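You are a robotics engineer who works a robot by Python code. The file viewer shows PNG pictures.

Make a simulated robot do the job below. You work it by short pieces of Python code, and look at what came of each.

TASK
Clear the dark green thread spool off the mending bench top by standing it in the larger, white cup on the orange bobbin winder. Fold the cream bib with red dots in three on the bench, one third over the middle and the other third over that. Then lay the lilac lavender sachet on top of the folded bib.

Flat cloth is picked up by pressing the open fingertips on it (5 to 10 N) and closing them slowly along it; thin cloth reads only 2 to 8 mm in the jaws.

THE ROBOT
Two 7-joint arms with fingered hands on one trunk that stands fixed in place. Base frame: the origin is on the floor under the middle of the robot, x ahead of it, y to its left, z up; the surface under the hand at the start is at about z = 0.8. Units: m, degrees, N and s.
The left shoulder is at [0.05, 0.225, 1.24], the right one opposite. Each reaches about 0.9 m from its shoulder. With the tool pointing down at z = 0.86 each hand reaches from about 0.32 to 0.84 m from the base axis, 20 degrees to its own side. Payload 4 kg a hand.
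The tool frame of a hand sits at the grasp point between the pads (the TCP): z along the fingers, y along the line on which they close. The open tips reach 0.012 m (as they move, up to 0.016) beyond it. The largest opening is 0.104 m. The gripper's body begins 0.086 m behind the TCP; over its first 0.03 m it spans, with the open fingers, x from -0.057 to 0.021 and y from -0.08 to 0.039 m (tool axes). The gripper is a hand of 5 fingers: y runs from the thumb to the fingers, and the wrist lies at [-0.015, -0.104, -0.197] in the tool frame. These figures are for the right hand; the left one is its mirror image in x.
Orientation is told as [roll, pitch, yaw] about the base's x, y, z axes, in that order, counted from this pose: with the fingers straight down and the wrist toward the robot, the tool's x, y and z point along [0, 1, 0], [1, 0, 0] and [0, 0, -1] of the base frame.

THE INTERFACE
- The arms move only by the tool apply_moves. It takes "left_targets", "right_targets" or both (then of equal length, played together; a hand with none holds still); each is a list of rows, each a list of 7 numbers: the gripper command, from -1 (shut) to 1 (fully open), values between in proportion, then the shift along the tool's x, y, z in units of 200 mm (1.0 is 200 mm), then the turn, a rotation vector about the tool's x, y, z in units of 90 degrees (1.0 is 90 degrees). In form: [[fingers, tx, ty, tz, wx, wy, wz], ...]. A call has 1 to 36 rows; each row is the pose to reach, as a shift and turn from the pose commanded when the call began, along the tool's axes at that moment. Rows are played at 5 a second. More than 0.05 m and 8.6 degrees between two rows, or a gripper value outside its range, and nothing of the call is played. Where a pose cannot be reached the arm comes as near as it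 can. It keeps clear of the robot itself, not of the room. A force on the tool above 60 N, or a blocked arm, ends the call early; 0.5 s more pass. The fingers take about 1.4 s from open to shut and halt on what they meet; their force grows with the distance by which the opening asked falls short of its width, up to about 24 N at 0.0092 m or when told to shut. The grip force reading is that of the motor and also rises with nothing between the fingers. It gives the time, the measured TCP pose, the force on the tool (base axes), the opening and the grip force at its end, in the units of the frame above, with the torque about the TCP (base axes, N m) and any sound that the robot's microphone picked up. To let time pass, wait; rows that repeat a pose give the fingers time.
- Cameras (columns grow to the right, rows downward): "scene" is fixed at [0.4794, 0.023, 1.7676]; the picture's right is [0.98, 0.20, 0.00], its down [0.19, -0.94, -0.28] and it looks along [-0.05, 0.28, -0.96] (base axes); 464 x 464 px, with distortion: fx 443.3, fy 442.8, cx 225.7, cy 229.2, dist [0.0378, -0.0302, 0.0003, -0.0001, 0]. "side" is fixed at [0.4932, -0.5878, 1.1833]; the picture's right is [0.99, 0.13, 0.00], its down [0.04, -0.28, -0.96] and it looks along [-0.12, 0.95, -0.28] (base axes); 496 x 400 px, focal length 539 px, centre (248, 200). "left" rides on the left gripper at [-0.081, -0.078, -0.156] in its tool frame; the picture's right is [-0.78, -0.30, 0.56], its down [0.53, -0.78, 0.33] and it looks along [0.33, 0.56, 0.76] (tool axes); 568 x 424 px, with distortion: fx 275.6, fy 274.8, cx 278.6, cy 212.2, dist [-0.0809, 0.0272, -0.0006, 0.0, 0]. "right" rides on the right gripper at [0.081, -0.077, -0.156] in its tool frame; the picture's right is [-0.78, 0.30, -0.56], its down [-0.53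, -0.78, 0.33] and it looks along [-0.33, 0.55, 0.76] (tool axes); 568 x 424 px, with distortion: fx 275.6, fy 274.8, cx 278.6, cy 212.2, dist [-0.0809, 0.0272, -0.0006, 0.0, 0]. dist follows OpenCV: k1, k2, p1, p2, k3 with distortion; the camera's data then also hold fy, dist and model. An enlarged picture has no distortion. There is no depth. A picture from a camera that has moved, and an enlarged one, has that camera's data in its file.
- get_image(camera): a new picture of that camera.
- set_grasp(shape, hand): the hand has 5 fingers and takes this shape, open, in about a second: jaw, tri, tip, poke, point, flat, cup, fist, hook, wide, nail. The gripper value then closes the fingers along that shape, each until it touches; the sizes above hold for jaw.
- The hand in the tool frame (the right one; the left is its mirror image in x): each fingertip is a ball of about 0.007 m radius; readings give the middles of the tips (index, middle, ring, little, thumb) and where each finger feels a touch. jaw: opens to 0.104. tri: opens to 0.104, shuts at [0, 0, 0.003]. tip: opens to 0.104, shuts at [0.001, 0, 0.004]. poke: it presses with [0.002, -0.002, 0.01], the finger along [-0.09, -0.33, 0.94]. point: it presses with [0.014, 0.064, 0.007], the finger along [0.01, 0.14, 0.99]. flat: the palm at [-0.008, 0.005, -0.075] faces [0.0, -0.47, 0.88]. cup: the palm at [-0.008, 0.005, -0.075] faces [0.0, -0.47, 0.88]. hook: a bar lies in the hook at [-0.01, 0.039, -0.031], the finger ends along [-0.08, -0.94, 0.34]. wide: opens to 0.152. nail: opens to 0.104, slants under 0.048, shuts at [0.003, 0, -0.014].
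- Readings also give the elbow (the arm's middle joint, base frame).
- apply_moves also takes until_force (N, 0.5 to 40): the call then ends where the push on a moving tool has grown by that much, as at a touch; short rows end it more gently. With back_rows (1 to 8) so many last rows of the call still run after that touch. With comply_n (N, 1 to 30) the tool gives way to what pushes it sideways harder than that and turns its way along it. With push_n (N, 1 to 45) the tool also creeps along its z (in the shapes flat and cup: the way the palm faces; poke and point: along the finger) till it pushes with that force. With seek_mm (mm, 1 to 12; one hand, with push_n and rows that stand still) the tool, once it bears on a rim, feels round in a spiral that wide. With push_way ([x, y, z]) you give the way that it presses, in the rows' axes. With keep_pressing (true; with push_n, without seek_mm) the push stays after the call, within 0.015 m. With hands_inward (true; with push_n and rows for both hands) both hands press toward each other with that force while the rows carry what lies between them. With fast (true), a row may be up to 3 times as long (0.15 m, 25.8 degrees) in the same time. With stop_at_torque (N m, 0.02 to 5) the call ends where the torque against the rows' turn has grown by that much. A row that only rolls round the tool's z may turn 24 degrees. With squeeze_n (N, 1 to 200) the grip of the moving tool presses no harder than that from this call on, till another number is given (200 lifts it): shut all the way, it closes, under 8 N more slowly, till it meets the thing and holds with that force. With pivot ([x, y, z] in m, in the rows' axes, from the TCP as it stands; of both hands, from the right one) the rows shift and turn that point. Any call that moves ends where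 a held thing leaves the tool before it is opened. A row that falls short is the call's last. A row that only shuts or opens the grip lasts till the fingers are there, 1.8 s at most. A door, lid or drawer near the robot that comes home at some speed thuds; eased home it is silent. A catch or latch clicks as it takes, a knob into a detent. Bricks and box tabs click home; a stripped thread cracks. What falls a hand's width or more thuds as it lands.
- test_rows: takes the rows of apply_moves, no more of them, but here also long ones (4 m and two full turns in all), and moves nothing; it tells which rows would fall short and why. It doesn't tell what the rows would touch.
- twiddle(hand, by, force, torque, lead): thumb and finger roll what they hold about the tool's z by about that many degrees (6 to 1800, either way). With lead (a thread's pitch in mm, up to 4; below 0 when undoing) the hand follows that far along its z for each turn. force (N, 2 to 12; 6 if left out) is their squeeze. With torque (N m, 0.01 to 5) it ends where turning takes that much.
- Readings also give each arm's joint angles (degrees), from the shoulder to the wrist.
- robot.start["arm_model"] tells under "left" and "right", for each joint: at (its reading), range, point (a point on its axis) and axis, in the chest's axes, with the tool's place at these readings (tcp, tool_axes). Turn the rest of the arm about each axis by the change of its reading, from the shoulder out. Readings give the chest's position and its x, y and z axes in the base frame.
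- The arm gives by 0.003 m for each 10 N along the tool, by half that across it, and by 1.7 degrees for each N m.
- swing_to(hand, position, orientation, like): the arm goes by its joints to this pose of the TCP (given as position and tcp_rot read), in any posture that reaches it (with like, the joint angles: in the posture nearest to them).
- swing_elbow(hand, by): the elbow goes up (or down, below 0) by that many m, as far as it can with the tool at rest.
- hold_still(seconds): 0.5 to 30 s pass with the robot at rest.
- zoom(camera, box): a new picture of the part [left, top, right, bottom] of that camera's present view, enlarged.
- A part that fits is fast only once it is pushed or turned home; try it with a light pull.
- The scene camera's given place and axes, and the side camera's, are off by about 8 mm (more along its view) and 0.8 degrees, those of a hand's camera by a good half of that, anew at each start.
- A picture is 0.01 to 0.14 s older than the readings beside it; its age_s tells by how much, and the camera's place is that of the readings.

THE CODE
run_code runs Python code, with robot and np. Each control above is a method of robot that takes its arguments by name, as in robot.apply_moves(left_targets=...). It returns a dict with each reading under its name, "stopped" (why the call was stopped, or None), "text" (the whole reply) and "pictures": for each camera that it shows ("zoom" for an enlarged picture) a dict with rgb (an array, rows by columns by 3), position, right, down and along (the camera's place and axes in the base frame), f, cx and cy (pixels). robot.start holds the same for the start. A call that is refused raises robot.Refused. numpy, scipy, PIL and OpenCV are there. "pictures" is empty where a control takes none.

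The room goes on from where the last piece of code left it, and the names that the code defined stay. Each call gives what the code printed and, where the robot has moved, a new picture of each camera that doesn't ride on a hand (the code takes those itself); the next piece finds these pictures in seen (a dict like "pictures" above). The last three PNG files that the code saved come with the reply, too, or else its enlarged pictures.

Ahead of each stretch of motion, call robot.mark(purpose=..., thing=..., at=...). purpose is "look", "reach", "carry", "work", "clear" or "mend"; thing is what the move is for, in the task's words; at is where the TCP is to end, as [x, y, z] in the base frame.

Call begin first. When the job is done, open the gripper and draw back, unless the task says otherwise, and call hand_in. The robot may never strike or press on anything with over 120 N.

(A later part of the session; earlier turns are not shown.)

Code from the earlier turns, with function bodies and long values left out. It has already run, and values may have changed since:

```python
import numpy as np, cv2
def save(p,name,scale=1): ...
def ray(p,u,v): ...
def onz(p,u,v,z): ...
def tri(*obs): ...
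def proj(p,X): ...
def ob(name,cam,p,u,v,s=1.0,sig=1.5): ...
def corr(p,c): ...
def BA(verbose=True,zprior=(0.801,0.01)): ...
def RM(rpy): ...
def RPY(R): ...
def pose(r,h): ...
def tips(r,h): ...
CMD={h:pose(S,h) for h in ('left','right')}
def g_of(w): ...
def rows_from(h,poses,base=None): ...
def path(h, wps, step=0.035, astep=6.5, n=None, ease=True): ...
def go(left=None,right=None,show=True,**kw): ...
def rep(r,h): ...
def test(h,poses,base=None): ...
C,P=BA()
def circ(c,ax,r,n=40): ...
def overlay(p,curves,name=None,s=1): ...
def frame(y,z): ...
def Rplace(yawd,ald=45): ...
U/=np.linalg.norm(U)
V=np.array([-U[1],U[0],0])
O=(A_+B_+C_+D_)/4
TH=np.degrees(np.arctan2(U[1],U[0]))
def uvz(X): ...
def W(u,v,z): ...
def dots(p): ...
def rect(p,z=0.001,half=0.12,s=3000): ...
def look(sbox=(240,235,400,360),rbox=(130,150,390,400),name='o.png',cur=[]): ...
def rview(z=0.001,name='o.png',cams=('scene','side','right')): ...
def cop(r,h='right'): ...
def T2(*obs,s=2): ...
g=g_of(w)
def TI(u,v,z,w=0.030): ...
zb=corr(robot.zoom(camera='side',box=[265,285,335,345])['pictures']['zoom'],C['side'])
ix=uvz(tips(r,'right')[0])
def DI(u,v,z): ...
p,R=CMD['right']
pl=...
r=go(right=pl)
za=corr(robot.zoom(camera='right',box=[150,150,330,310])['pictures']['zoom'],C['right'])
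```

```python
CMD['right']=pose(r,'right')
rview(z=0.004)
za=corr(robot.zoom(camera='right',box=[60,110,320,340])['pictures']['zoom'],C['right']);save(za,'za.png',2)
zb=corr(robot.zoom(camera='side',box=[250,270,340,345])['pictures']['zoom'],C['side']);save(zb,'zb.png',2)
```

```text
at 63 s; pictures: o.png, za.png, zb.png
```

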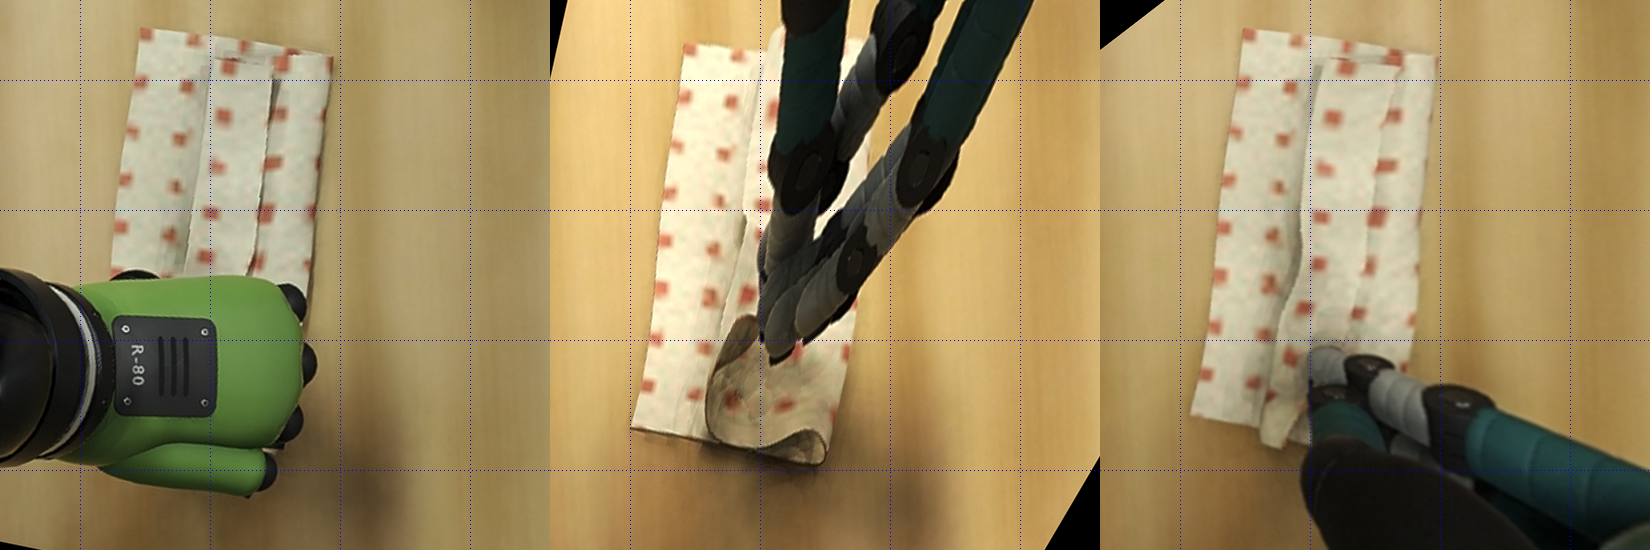

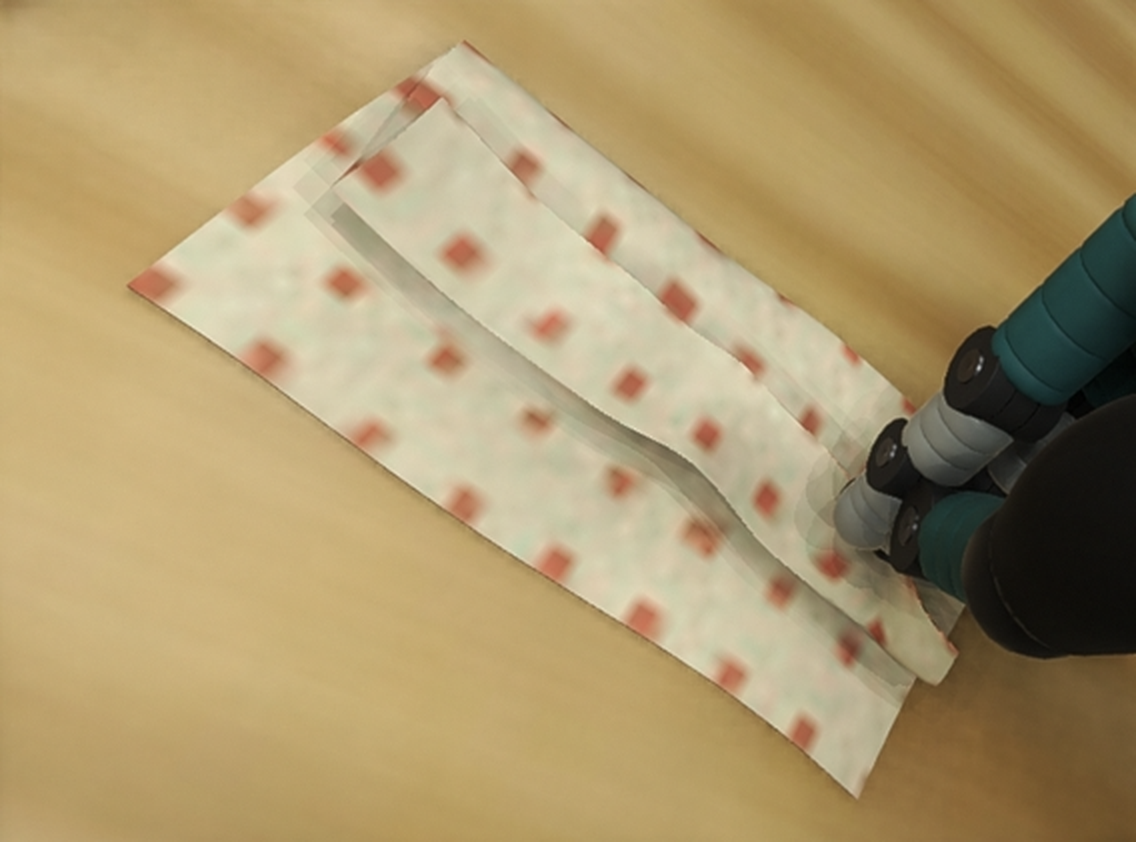

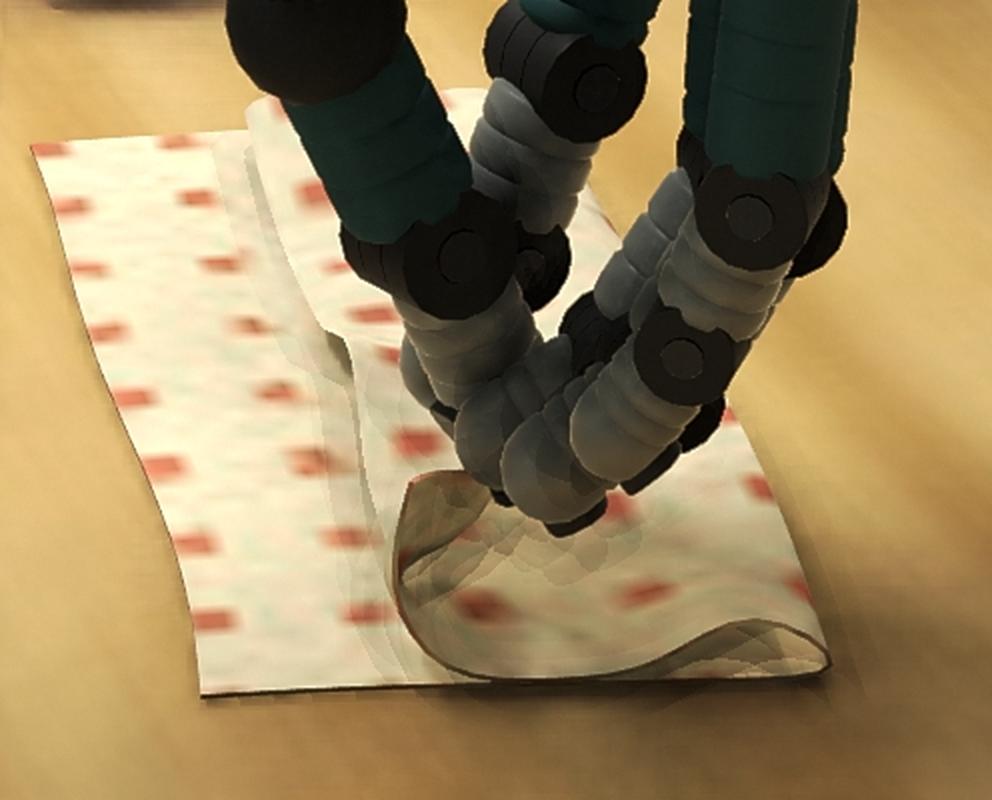

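```python
TH2=TH-7;RC2=RM([0,0,TH2]);w=0.030;g=g_of(w)
def TI2(u,v,z,w=0.030,R=None):
    R=RC2 if R is None else R
    return W(u,v,z)-R@np.array([0.0055,w/2+0.007,0.004])
robot.mark(purpose='mend',thing='cream bib with red dots',at=TI2(-0.023,0.026,0.0135).tolist())
p,R=CMD['right']
pl=[(p+[0,0,0.006],R,g_of(0.008)),(p+[0,0,0.011]-V*0.005,RM([0,0,TH-3]),g_of(0.02)),(TI2(-0.014,-0.04,0.032),RM([0,0,TH-6]),g),(TI2(-0.014,-0.046,0.024),RC2,g),(TI2(-0.016,-0.047,0.017),RC2,g),(TI2(-0.019,-0.046,0.014),RC2,g)]
r=go(right=pl)
print(uvz(tips(r,'right')))
a1,b1=look(sbox=(250,255,370,355),name='p.png')
```

```text
right t 64.5 stop None pos [0.4691, 0.0585, 0.8196] rot [-0.3, 0.0, 16.1] F [0.4, -0.5, 0.3] w 0.0282 gf 0.0 elbow [0.3465, -0.3096, 1.0676]
[[-0.0194 -0.0462  0.0139]
 [-0.0206 -0.0633  0.0149]
 [-0.023  -0.0785  0.0199]
 [-0.0225 -0.0937  0.0311]
 [-0.0635 -0.0466  0.0159]]
at 65 s; pictures: scene, side, p.png
```

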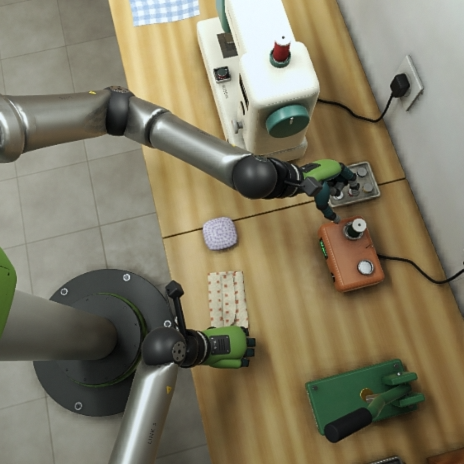

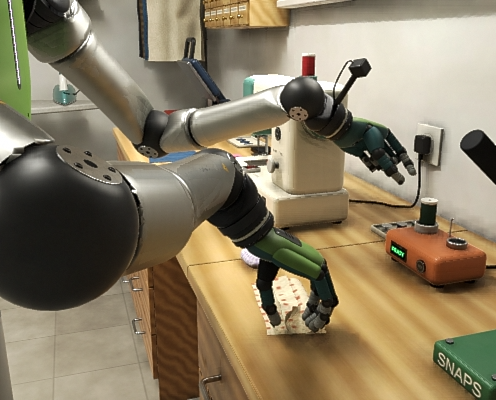

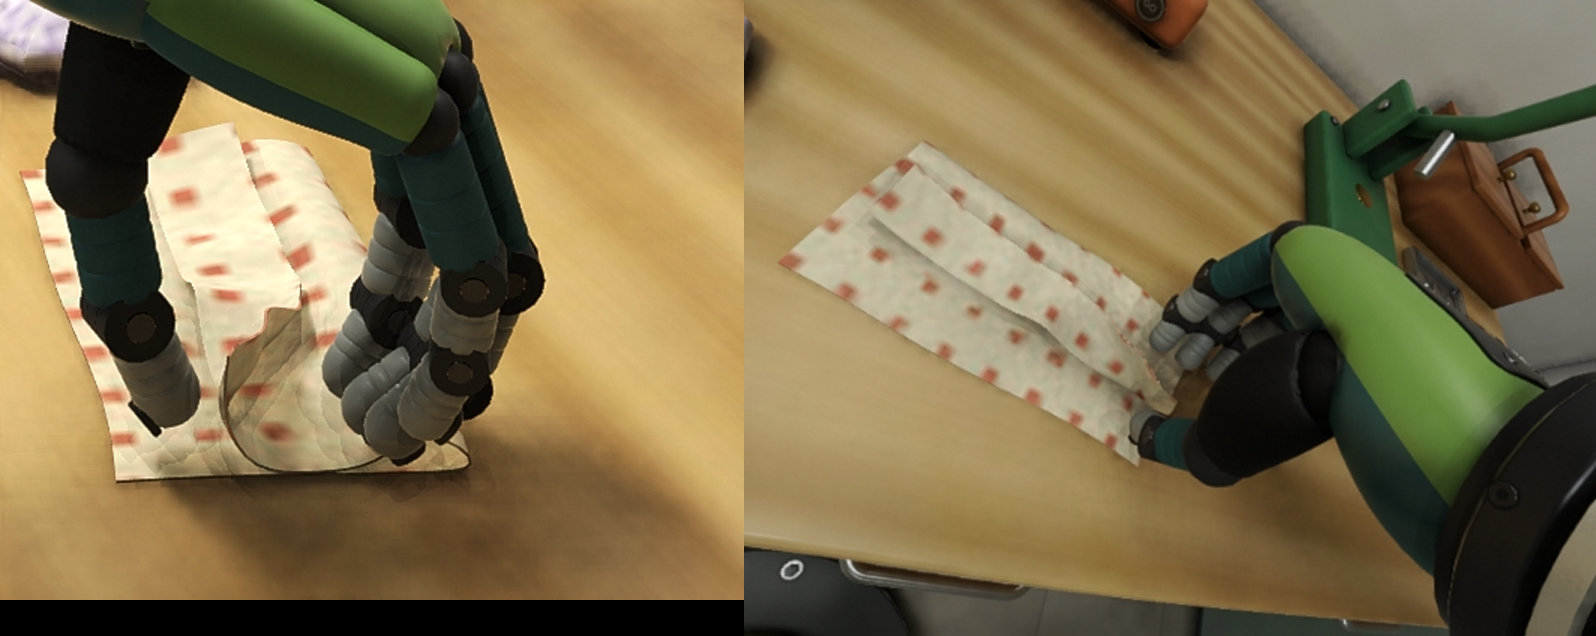

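```python
p,R=CMD['right'];ix=uvz(tips(r,'right')[0])
pl=[(DI(*x),R,g) for x in [(-0.025,-0.044,0.0135),(-0.031,-0.039,0.013),(-0.034,-0.031,0.013),(-0.034,-0.022,0.013),(-0.033,-0.013,0.013),(-0.031,-0.004,0.013),(-0.030,0.003,0.013)]]
r=go(right=pl)
print(uvz(tips(r,'right')))
a1,b1=look(sbox=(240,255,360,355),name='p.png')
za=corr(robot.zoom(camera='right',box=[110,150,330,330])['pictures']['zoom'],C['right']);save(za,'za.png',1.5)
```

```text
right t 66.3 stop None pos [0.4395, 0.0993, 0.8177] rot [-0.3, 0.0, 16.1] F [-0.4, -0.4, 0.0] w 0.0285 gf 0.1 elbow [0.344, -0.2739, 1.055]
[[-0.0308  0.0029  0.012 ]
 [-0.032  -0.0142  0.013 ]
 [-0.0344 -0.0294  0.018 ]
 [-0.0339 -0.0446  0.0292]
 [-0.0749  0.0025  0.014 ]]
at 67 s; pictures: scene, side, p.png, za.png
```

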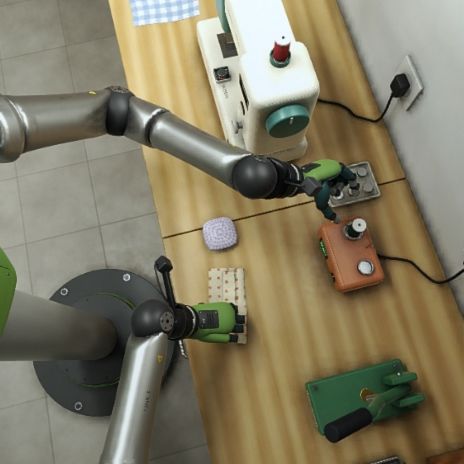

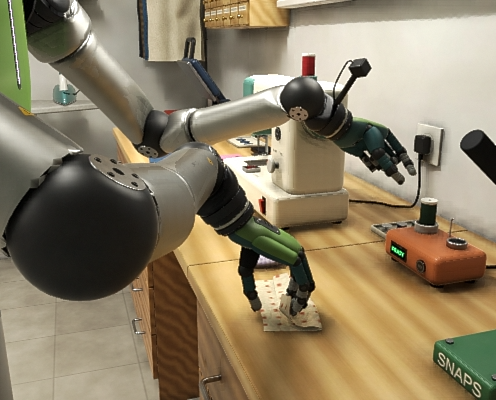

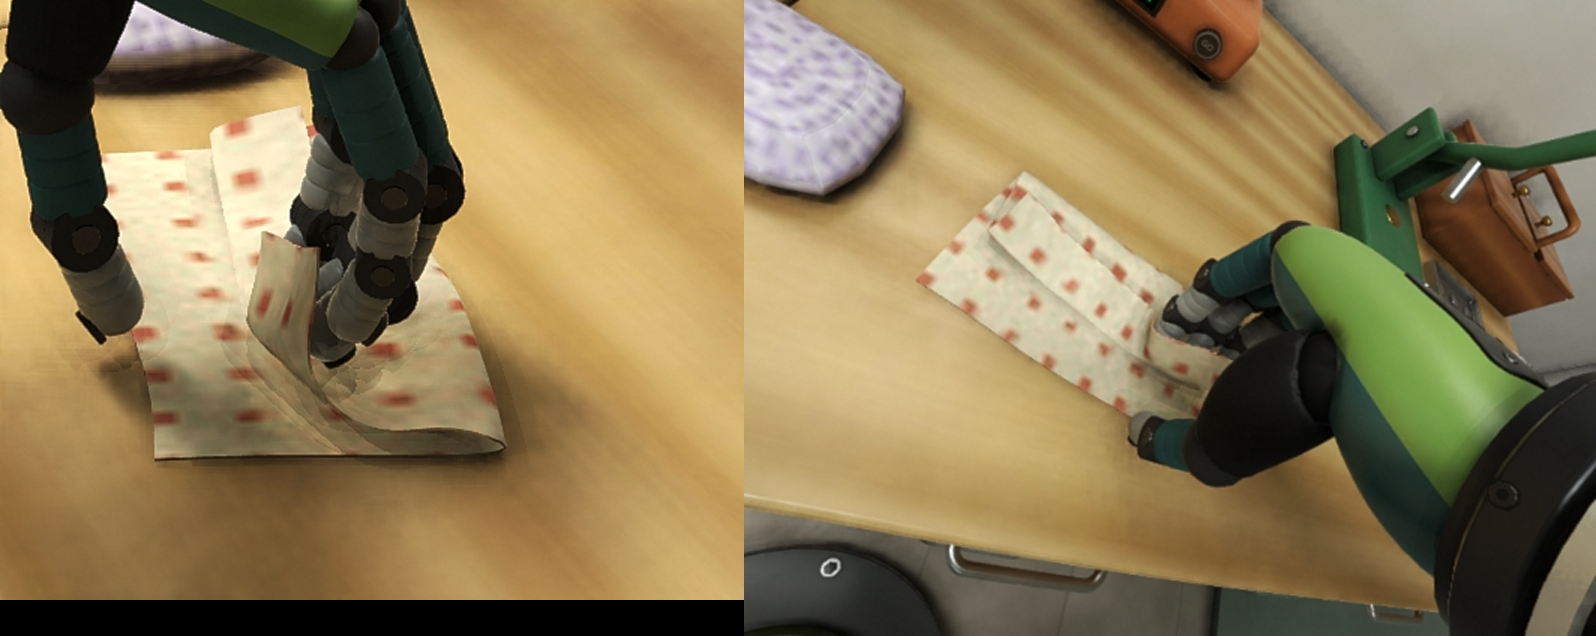

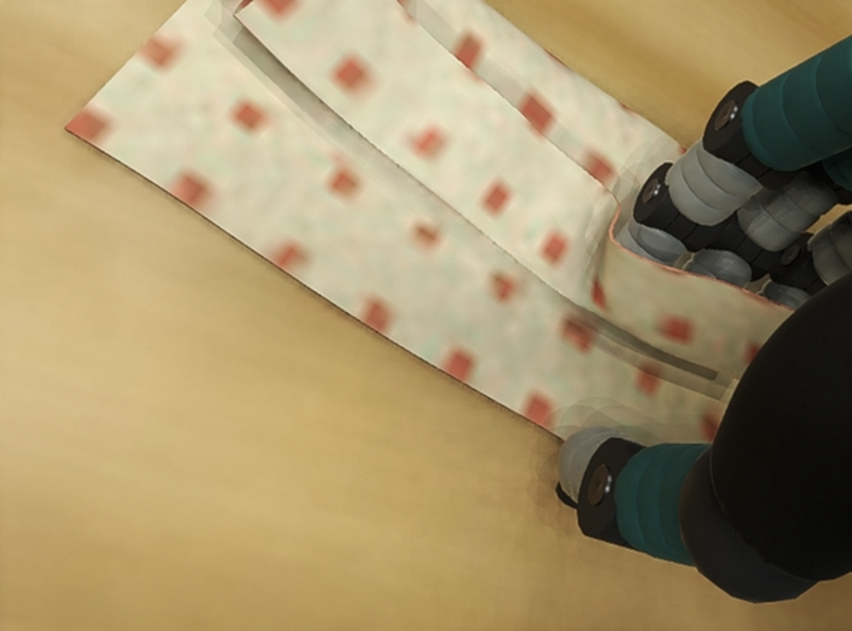

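```python
p,R=CMD['right'];y=R[:,1]
pl=[(p+y*d+[0,0,dz],R,g_of(ww)) for d,dz,ww in [(0.002,0.0005,0.022),(0.004,0.001,0.014),(0.006,0.0015,0.006),(0.007,0.002,0),(0.007,0.002,0),(0.007,0.002,0)]]
r=go(right=pl)
print(uvz(tips(r,'right')))
a1,b1=look(sbox=(240,255,360,355),name='p.png')
za=corr(robot.zoom(camera='right',box=[110,150,330,330])['pictures']['zoom'],C['right']);save(za,'za.png',1.5)
```

```text
right t 68.2 stop None pos [0.446, 0.1021, 0.8203] rot [-0.3, 0.0, 16.1] F [-0.9, -0.1, 0.1] w 0.0 gf 17.6 elbow [0.3449, -0.2684, 1.0561]
[[-0.042   0.0064  0.0157]
 [-0.0455 -0.0113  0.015 ]
 [-0.0484 -0.0265  0.0194]
 [-0.0493 -0.0422  0.0319]
 [-0.0547  0.0006  0.0147]]
at 69 s; pictures: scene, side, p.png, za.png
```

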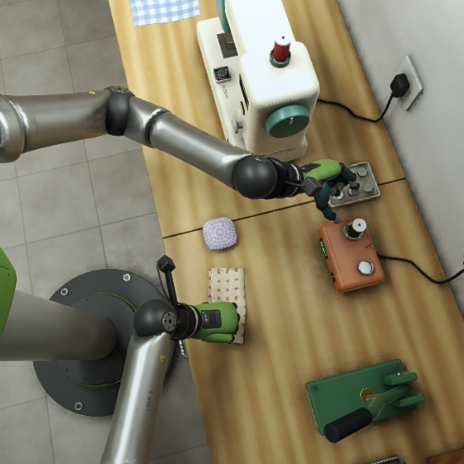

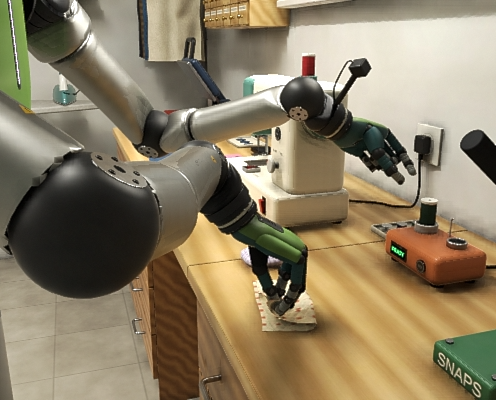

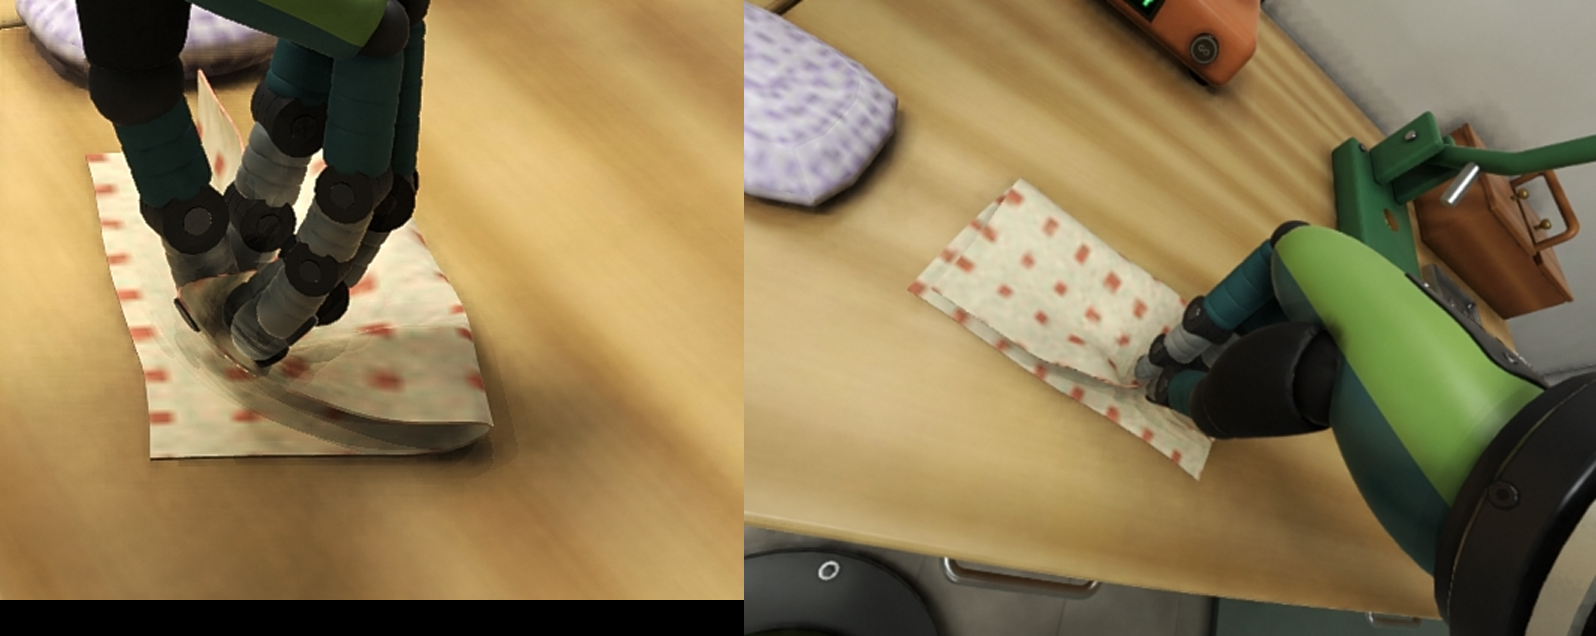

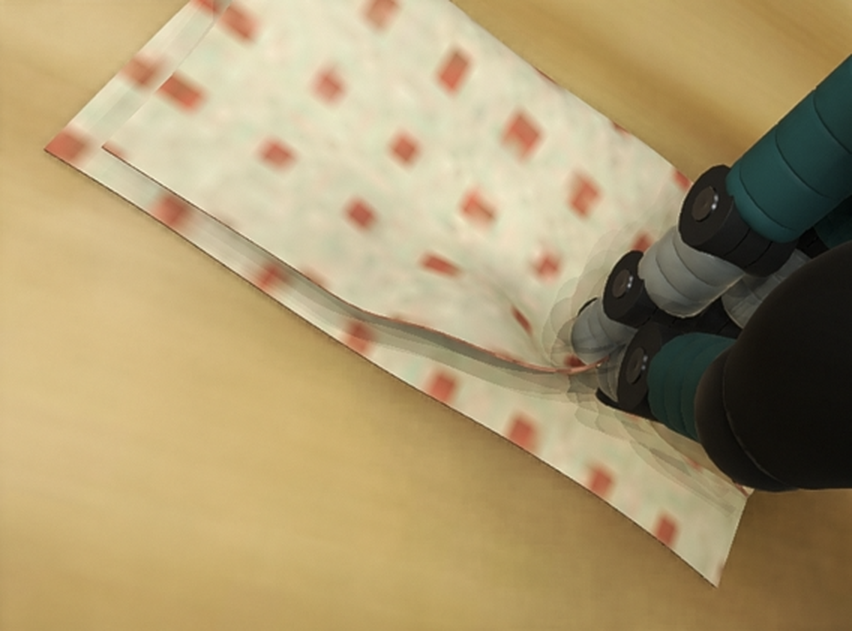

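```python
rview(z=0.003)
za=corr(robot.zoom(camera='right',box=[90,100,330,340])['pictures']['zoom'],C['right']);save(za,'za.png',2)
zb=corr(robot.zoom(camera='side',box=[245,265,335,340])['pictures']['zoom'],C['side']);save(zb,'zb.png',2)
```

```text
at 69 s; pictures: o.png, za.png, zb.png
```

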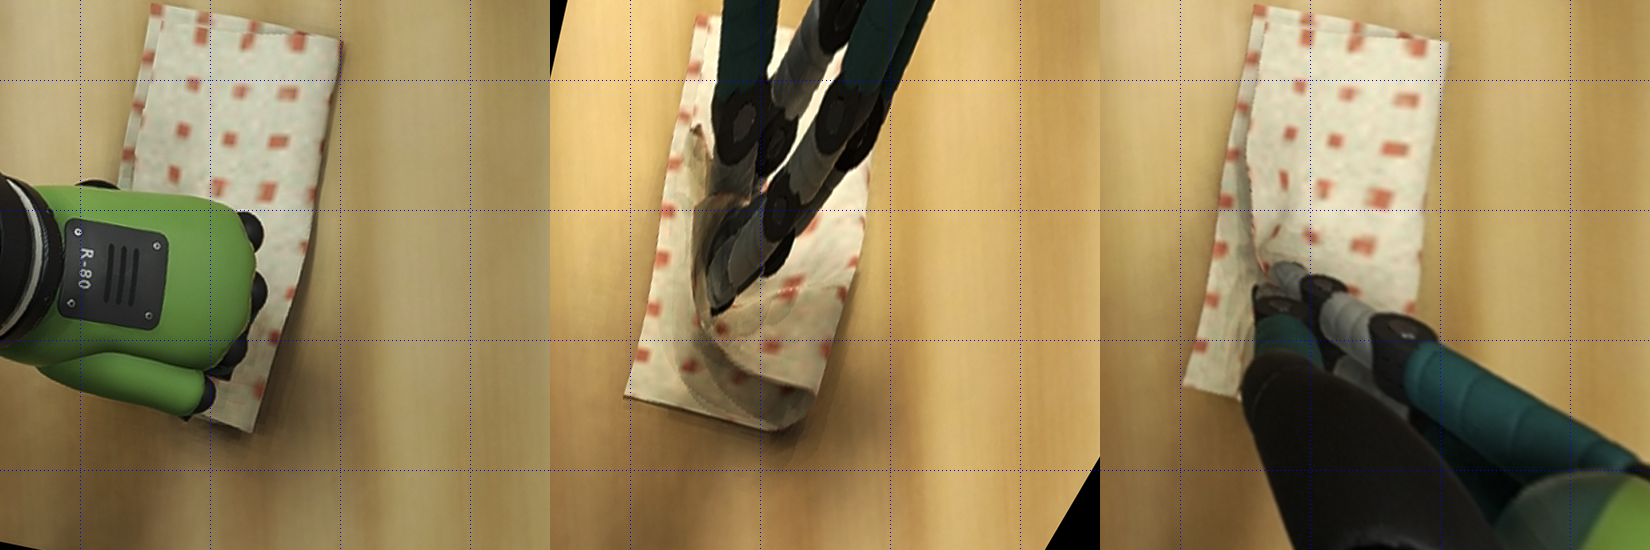

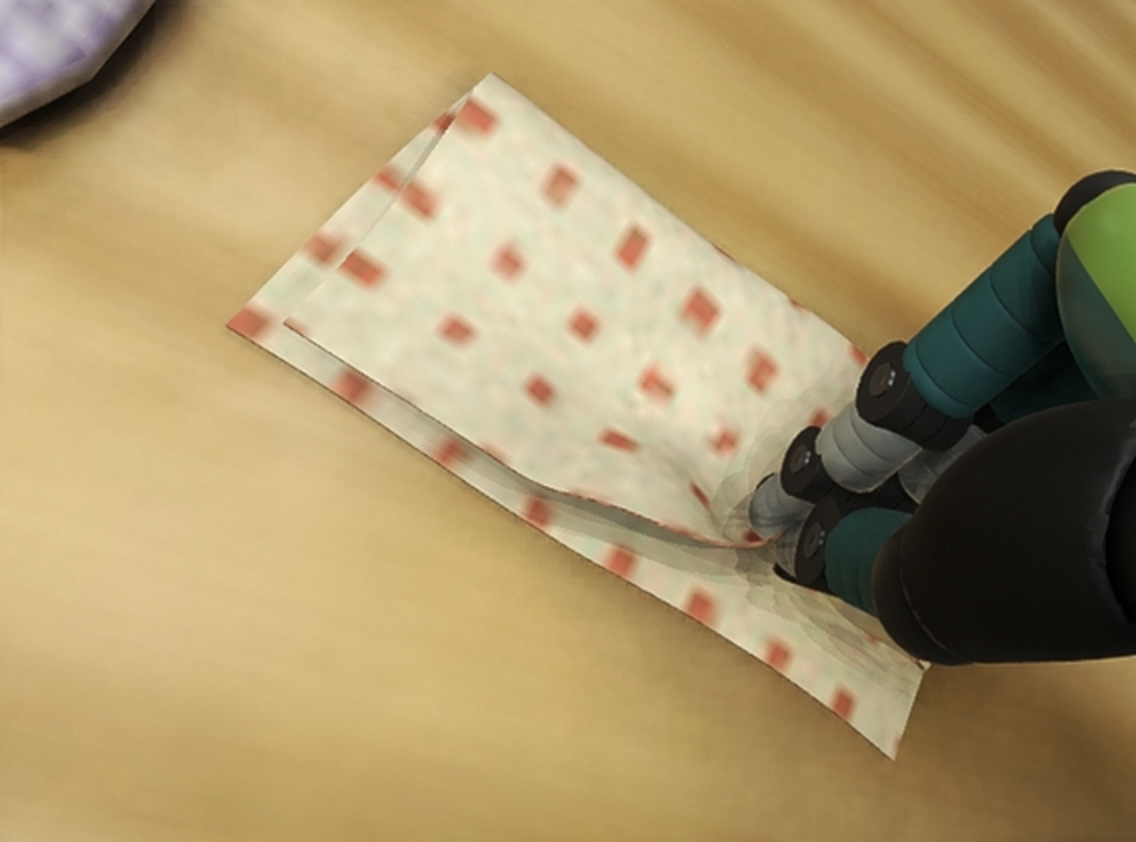

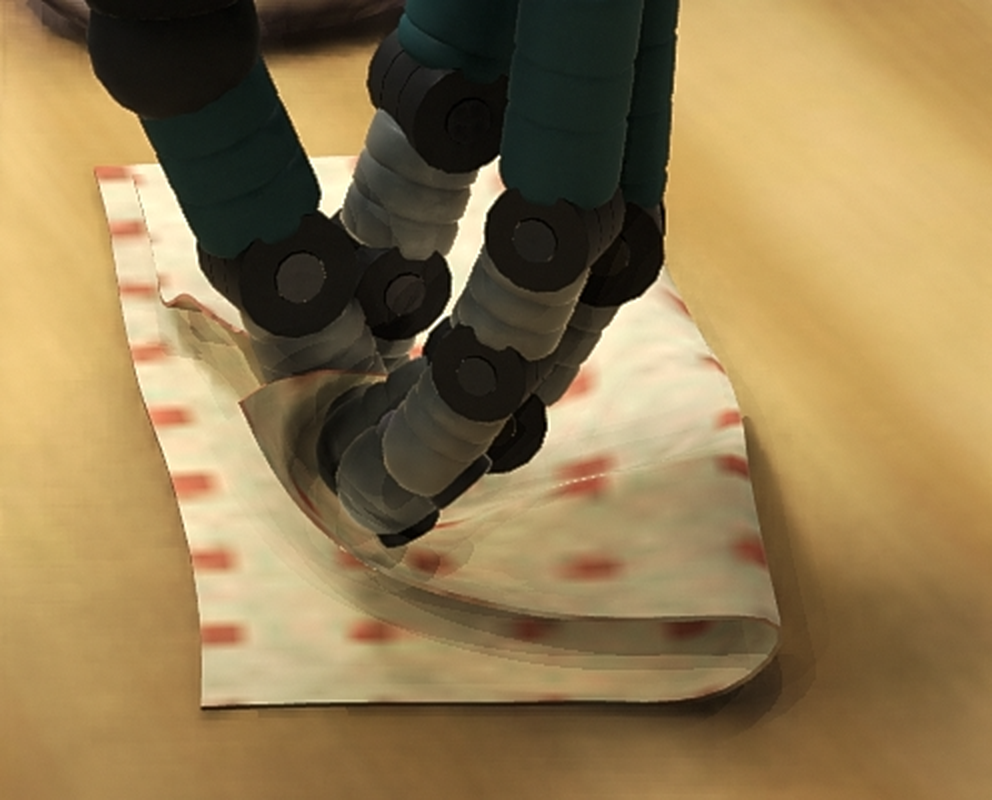

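```python
Aq=onz(za,228/2,326/2,0.8025);Dq=onz(za,894/2,758/2,0.8025);print(uvz(Aq),uvz(Dq))
def setframe(Aq,Dq):
    global O,U,V,TH
    V=(Aq-Dq)*[1,1,0];V/=np.linalg.norm(V);U=np.array([V[1],-V[0],0]);TH=np.degrees(np.arctan2(U[1],U[0]))
    O=(Aq+Dq)/2+U*0.078;O[2]=0.8005
setframe(Aq,Dq);print(O,TH)
CMD['right']=pose(r,'right');p,R=CMD['right'];print(uvz(p))
robot.mark(purpose='mend',thing='cream bib with red dots',at=W(-0.003,-0.036,0.022).tolist())
pl=path('right',[(W(-0.05,-0.033,0.034),RM([0,0,TH]),-1),(W(-0.02,-0.036,0.046),RM([0,0,TH-5]),-1)],step=0.008)
r=go(right=pl)
a1,b1=look(sbox=(240,245,370,355),name='p.png');rview(z=0.003)
```

```text
[-0.048   0.1081  0.002 ] [-0.0767 -0.0453  0.002 ]
[0.4949 0.1414 0.8005] 12.289554859879601
[-0.0561 -0.028   0.0198]
right t 71.2 stop None pos [0.481, 0.1013, 0.8459] rot [-0.2, 0.2, 7.6] F [-0.4, 0.1, -0.1] w 0.0 gf 24.1 elbow [0.3525, -0.2531, 1.0659]
at 72 s; pictures: scene, side, p.png, o.png
```

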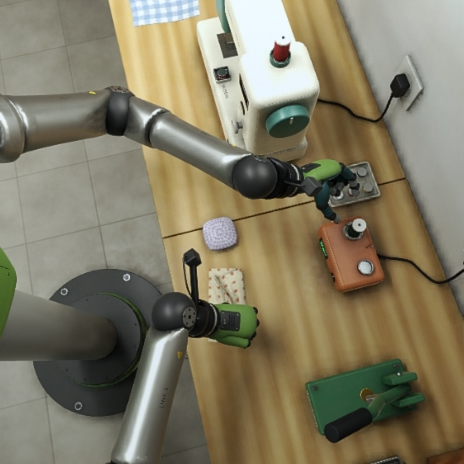

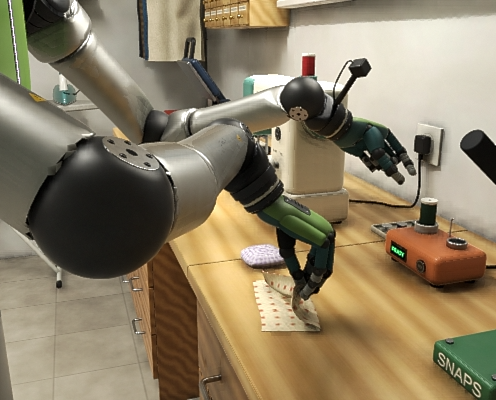

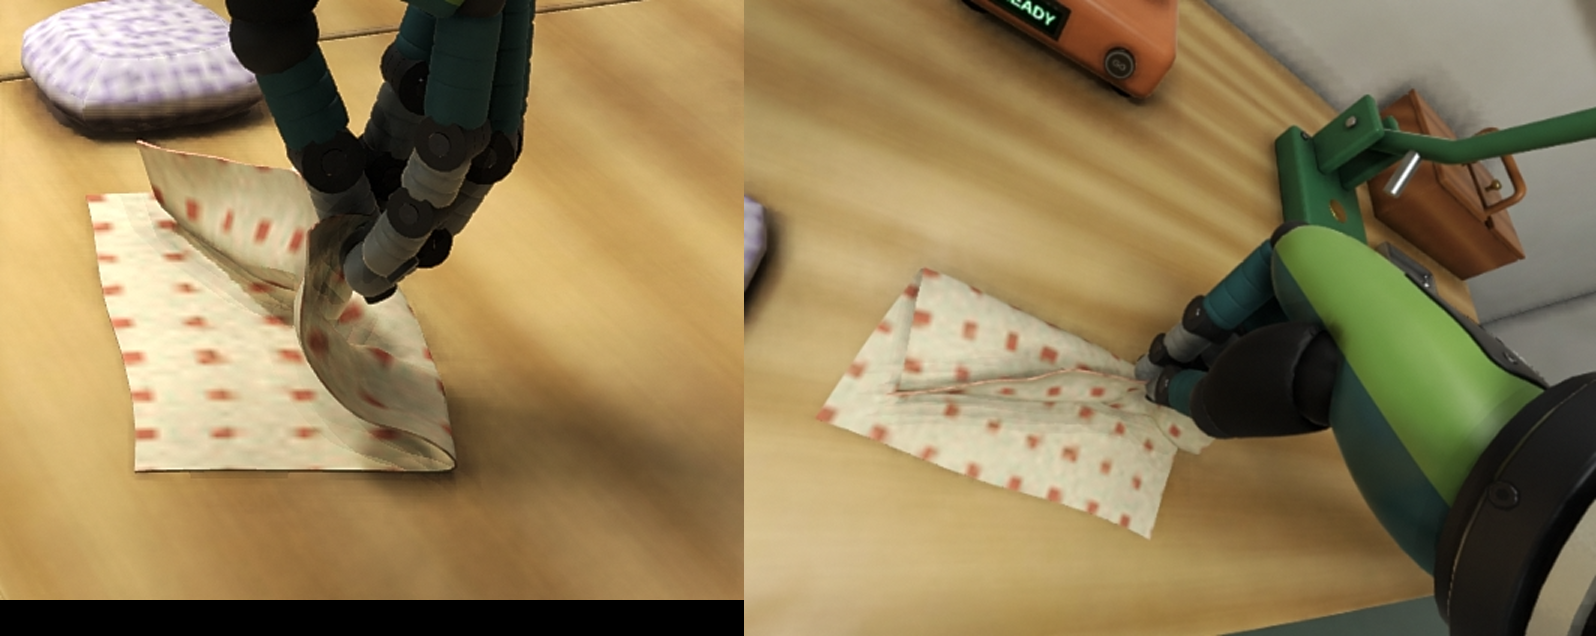

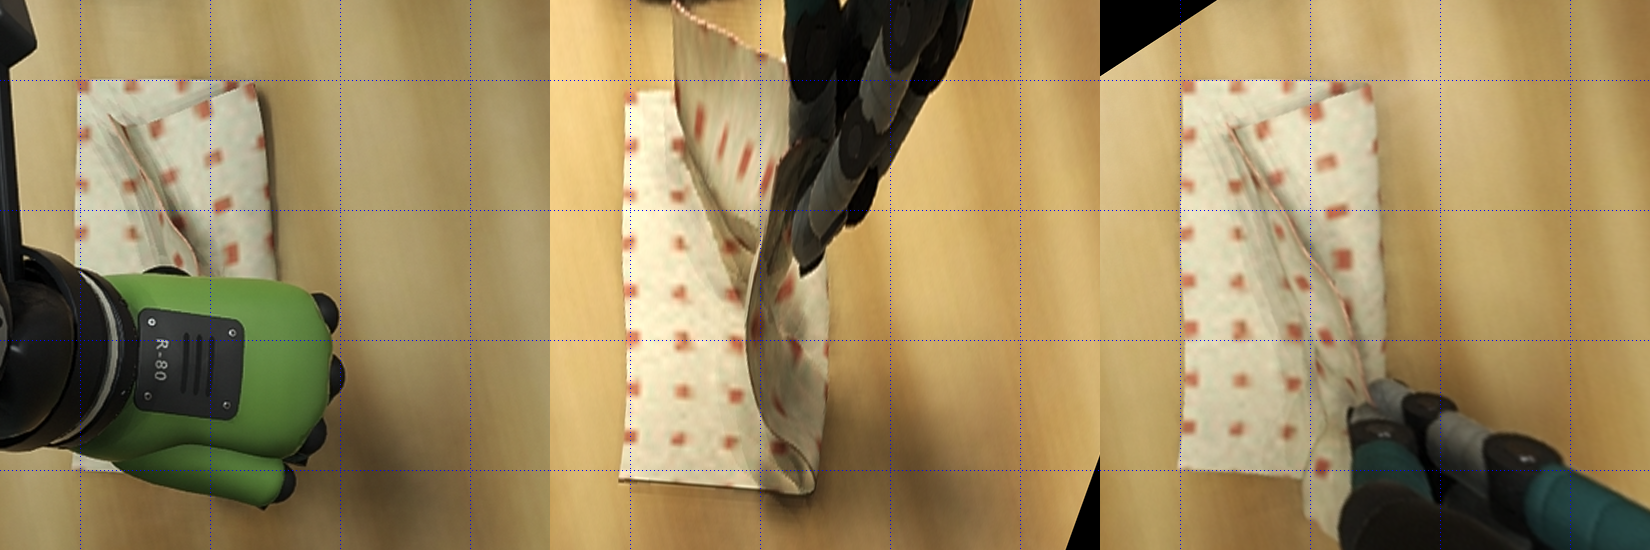

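```python
zc=corr(robot.zoom(camera='scene',box=[200,255,260,315])['pictures']['zoom'],C['scene'])
Bq,e=tri((a1,137/1.5,141/1.5),(b1,153/1.5,392/1.5));print(uvz(Bq),e,proj(zc,Bq))
RL=RM([-35,0,TH+3]);RR=RM([10,0,TH+4])
hov=W(-0.058,0.052,0.062)
pl_l=path('left',[([0.56,0.29,0.95],[-42,0,45],g_of(0.045)),(hov+[0.02,0.03,0.04],[-37,0,TH+10],g_of(0.036)),(hov,RL,g_of(0.034))])
pl_r=path('right',[(CMD['right'][0],RR,-1)],n=len(pl_l))
print(len(pl_l))
print(robot.test_rows(left_targets=rows_from('left',pl_l+[(hov-[0,0,0.04],RL,0)]),right_targets=rows_from('right',pl_r+pl_r[-1:]))['text'])
save(zc,'zc.png',1.5)
```

```text
[-0.0645  0.0567  0.0275] [0.0026, 0.0026] [[117.4902 163.193 ]]
13
every row is in reach
left fingertips at the last pose, as now bent (base frame): [[0.459, 0.189, 0.819], [0.414, 0.214, 0.856], [0.406, 0.23, 0.853], [0.402, 0.243, 0.853], [0.395, 0.171, 0.82]]
right fingertips at the last pose, as now bent (base frame): [[0.482, 0.109, 0.843], [0.486, 0.09, 0.84], [0.489, 0.075, 0.841], [0.496, 0.06, 0.851], [0.48, 0.1, 0.844]]
at 72 s; pictures: scene, side, zc.png
```

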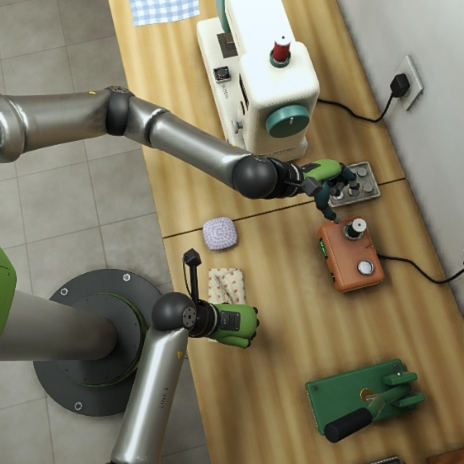

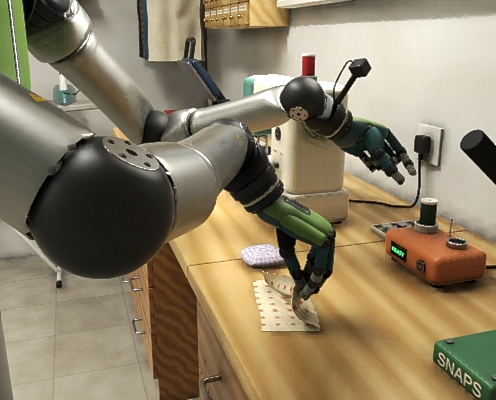

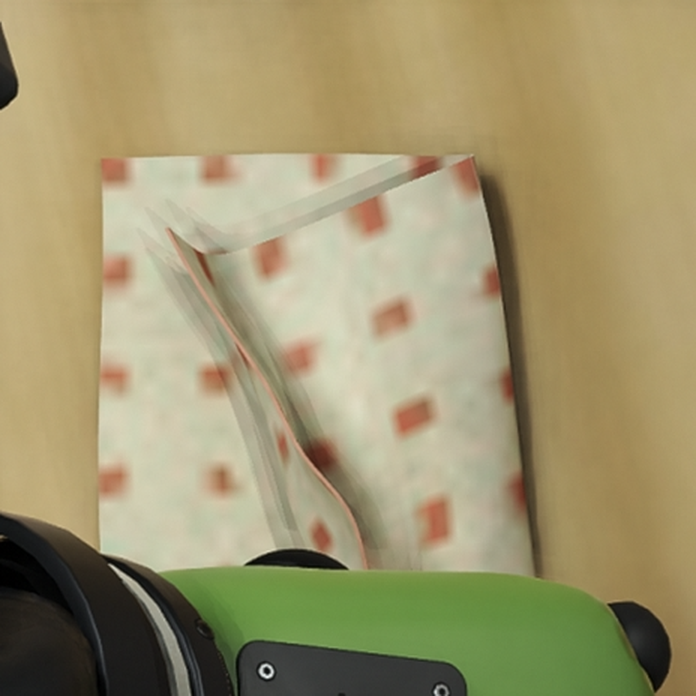

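```python
robot.mark(purpose='mend',thing='cream bib with red dots',at=W(-0.058,0.048,0.022).tolist())
r=go(left=pl_l,right=pl_r)
def shots(sbox=(240,245,370,355),lbox=(200,150,440,390),rbox=(90,150,330,390)):
    a=corr(robot.zoom(camera='side',box=list(sbox))['pictures']['zoom'],C['side'])
    l=corr(robot.zoom(camera='left',box=list(lbox))['pictures']['zoom'],C['left'])
    b_=corr(robot.zoom(camera='right',box=list(rbox))['pictures']['zoom'],C['right'])
    save(a,'s.png',2);save(l,'l.png',2);save(b_,'r.png',2);return a,l,b_
sa,sl,sr=shots()
print(uvz(tips(r,'left')))
```

```text
left t 74.6 stop None pos [0.4252, 0.1799, 0.8625] rot [-35.0, 0.0, 15.1] F [-0.2, -0.3, -0.3] w 0.0355 gf 0.1 elbow [0.0574, 0.5078, 1.0313]
right t 74.6 stop None pos [0.4811, 0.1006, 0.8445] rot [9.9, 0.2, 16.3] F [-0.1, -0.1, 0.4] w 0.0 gf 23.9 elbow [0.3427, -0.3025, 1.0636]
[[-0.0354  0.0511  0.0584]
 [-0.0658  0.086   0.0947]
 [-0.0685  0.1042  0.0925]
 [-0.0707  0.1172  0.092 ]
 [-0.0853  0.0502  0.0594]]
at 75 s; pictures: scene, side, s.png, l.png, r.png
```

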